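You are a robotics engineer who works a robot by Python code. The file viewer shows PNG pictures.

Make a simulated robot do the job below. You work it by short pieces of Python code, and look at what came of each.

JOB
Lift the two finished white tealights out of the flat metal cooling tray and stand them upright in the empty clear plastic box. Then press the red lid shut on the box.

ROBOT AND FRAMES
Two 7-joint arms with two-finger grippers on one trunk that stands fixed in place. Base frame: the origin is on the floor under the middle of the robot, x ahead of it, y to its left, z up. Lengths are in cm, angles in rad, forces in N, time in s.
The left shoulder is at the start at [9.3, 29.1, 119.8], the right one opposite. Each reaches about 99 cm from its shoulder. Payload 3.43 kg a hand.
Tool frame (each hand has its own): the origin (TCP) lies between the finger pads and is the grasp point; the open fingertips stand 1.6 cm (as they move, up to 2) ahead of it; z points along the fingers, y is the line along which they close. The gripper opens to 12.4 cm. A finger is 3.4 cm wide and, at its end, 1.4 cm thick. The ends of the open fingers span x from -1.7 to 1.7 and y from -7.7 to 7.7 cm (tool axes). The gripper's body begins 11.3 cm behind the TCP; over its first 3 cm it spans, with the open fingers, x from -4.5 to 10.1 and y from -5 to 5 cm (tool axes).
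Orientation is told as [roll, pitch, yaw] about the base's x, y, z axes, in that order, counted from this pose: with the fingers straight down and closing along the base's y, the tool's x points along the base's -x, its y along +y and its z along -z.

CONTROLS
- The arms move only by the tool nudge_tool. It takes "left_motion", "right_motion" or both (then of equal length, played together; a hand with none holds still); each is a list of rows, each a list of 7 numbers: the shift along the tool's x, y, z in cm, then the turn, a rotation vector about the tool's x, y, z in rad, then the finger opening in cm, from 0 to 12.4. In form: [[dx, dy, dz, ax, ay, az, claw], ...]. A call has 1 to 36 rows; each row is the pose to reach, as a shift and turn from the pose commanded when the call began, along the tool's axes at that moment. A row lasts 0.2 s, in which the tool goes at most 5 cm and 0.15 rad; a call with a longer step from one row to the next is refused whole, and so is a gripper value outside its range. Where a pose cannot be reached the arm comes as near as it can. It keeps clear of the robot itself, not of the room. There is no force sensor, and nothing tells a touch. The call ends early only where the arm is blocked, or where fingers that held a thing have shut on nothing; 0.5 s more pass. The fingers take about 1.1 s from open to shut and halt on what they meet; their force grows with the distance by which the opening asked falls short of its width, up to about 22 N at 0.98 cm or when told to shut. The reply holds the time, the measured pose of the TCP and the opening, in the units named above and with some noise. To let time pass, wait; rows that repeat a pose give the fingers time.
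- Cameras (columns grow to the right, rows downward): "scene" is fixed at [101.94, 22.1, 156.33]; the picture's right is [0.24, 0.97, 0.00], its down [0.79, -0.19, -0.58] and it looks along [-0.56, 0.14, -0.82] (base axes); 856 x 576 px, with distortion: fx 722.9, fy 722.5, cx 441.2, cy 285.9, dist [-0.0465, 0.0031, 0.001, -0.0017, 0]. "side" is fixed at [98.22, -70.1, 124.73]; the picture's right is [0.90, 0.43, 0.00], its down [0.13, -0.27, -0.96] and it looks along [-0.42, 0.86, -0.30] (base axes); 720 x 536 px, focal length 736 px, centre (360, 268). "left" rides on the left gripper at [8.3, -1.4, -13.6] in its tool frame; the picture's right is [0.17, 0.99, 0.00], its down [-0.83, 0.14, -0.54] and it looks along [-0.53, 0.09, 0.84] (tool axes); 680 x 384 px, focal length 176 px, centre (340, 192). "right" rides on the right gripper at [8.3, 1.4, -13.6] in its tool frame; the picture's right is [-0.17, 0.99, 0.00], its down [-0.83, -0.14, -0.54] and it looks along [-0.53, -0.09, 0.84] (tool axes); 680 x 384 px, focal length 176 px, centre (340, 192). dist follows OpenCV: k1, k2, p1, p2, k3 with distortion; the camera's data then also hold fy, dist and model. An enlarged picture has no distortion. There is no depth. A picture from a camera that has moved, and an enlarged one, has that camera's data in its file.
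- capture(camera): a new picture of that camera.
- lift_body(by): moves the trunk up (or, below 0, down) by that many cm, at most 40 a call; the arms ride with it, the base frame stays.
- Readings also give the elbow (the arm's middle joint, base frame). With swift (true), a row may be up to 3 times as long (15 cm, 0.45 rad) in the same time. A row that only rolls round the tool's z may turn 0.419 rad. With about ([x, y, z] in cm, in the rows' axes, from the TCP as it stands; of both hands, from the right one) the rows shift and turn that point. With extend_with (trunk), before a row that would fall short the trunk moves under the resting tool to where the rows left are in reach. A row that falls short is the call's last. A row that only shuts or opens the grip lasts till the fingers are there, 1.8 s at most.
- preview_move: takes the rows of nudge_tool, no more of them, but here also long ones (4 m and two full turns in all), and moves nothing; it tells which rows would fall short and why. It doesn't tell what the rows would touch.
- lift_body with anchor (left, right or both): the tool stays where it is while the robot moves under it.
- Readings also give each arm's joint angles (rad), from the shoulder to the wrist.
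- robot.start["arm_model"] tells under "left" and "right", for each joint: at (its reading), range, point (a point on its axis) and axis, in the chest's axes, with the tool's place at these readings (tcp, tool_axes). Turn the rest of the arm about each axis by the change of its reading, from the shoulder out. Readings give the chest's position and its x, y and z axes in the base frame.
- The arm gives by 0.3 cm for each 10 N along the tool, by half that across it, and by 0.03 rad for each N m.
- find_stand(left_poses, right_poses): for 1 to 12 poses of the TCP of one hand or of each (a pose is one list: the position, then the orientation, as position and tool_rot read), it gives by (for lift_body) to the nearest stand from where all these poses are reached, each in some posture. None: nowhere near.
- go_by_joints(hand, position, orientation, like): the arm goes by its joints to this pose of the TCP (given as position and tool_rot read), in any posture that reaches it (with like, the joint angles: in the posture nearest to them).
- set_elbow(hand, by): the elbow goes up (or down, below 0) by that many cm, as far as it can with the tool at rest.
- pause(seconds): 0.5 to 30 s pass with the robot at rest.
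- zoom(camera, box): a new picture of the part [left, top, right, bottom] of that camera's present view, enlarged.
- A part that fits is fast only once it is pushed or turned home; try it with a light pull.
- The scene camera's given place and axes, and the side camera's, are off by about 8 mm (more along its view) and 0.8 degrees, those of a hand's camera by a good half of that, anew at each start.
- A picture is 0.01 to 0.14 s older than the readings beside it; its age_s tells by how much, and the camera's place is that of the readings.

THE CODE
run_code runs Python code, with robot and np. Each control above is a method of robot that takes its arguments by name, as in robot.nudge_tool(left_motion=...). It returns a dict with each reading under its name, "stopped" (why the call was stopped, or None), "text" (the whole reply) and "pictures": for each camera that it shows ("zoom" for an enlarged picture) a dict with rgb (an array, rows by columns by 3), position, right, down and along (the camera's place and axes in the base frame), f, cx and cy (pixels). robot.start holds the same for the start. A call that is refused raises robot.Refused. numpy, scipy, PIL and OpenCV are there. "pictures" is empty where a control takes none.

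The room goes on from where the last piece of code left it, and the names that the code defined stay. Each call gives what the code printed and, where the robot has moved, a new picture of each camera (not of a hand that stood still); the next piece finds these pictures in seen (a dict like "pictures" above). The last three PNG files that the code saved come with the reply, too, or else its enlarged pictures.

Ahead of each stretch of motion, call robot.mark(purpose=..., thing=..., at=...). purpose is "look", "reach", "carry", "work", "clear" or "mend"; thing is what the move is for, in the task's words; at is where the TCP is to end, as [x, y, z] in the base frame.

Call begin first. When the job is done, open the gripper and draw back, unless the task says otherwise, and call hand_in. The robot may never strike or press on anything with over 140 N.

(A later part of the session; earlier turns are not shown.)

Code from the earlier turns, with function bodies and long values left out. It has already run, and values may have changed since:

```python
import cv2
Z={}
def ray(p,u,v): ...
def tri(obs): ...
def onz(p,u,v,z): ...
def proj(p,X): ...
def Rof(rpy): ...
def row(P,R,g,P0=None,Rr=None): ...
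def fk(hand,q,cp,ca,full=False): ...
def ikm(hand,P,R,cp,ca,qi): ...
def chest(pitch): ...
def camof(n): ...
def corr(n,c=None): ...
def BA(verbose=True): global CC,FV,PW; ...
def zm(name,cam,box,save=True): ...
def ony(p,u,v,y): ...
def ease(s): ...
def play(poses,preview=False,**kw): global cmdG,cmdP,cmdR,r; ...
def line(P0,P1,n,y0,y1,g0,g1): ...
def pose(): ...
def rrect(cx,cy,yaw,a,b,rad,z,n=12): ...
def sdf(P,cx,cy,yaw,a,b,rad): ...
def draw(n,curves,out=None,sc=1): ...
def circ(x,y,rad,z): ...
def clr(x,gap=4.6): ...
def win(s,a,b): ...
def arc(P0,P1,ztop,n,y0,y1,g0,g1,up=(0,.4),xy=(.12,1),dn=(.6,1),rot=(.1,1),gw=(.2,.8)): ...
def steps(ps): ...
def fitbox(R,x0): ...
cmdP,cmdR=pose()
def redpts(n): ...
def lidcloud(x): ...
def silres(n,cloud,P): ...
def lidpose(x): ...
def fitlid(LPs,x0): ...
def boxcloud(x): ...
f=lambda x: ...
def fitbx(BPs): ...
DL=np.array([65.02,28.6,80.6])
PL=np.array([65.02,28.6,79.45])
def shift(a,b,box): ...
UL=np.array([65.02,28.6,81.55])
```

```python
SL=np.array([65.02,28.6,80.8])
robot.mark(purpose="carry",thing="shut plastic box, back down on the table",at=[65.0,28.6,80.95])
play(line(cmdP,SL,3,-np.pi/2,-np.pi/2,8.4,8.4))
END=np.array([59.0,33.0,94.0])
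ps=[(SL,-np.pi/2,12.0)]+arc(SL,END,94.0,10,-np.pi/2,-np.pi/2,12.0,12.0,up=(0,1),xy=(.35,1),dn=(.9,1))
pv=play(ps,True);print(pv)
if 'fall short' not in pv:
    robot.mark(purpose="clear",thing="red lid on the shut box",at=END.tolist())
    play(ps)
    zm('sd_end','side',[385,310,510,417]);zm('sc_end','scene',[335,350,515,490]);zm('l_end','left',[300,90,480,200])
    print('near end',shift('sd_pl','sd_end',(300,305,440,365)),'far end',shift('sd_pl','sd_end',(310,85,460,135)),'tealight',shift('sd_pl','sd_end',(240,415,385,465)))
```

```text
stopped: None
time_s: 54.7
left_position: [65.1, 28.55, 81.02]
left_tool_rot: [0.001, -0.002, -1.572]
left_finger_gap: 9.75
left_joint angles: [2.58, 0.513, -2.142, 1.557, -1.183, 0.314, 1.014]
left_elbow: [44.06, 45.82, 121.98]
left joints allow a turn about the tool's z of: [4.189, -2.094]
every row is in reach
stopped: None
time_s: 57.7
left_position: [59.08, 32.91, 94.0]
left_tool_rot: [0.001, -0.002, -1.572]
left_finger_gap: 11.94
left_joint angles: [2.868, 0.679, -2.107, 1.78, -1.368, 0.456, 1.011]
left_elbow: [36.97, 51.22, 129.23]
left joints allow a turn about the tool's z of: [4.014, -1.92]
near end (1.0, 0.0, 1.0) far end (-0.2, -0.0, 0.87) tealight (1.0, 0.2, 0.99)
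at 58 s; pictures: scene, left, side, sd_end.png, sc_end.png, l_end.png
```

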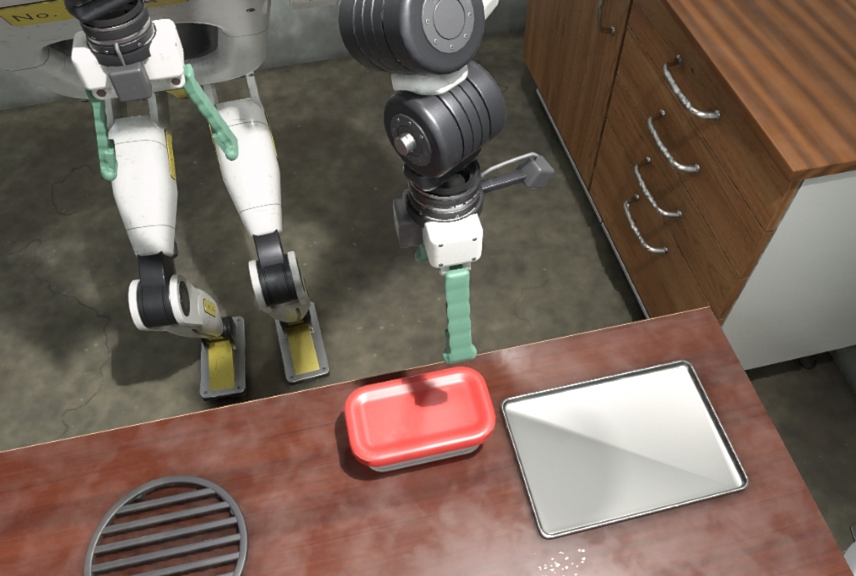

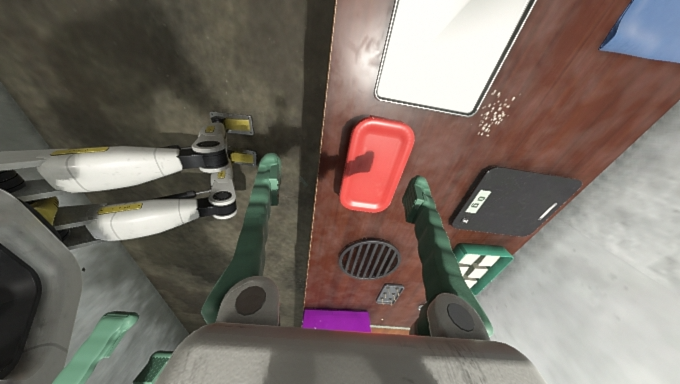

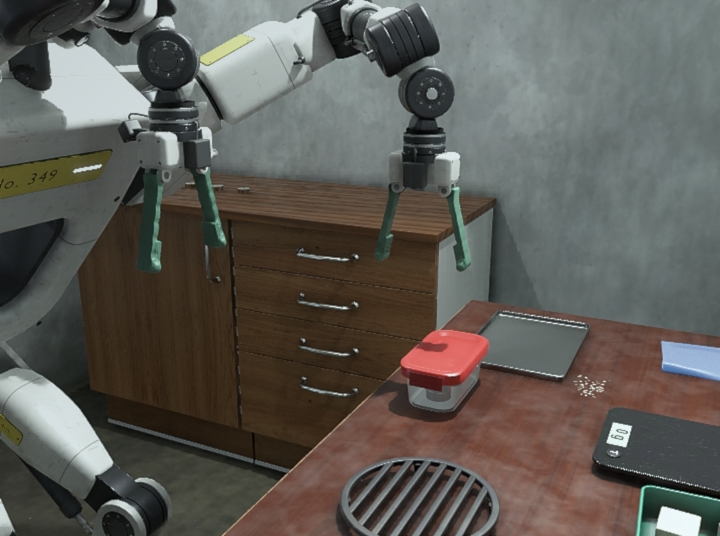

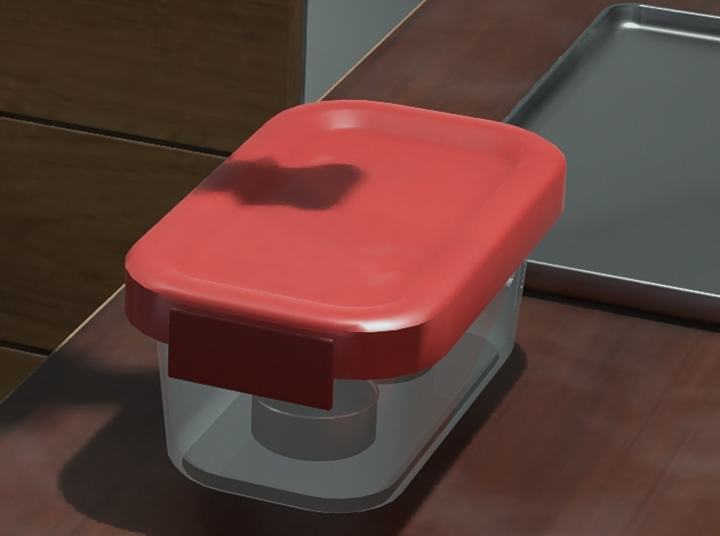

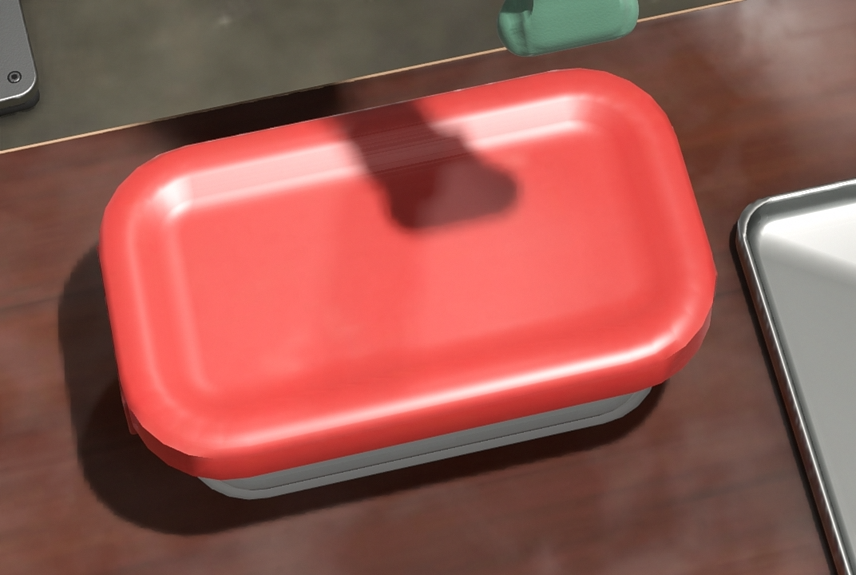

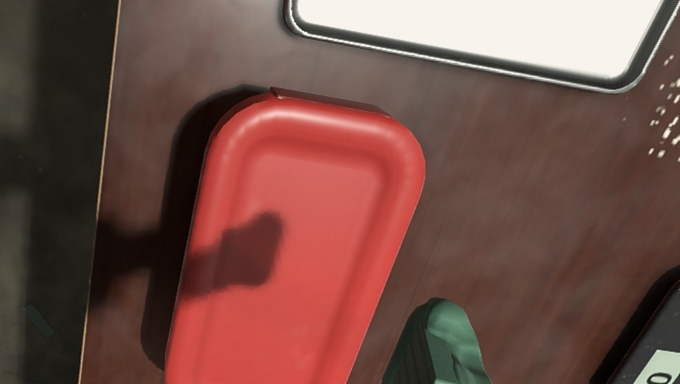

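```python
zm('r_end','right',[395,200,505,262])
```

```text
at 58 s; pictures: r_end.png
```

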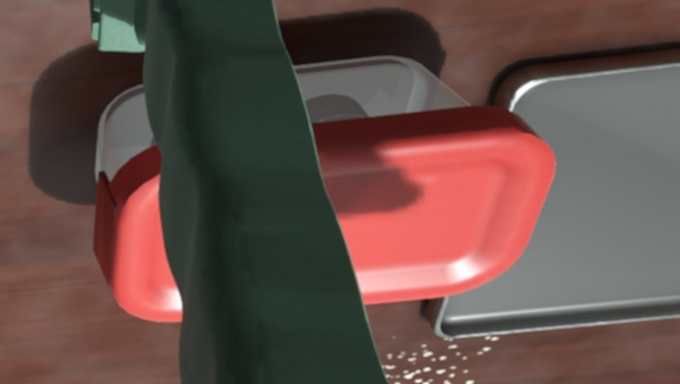

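Request:
hand_in()

```text
Handed in.
```

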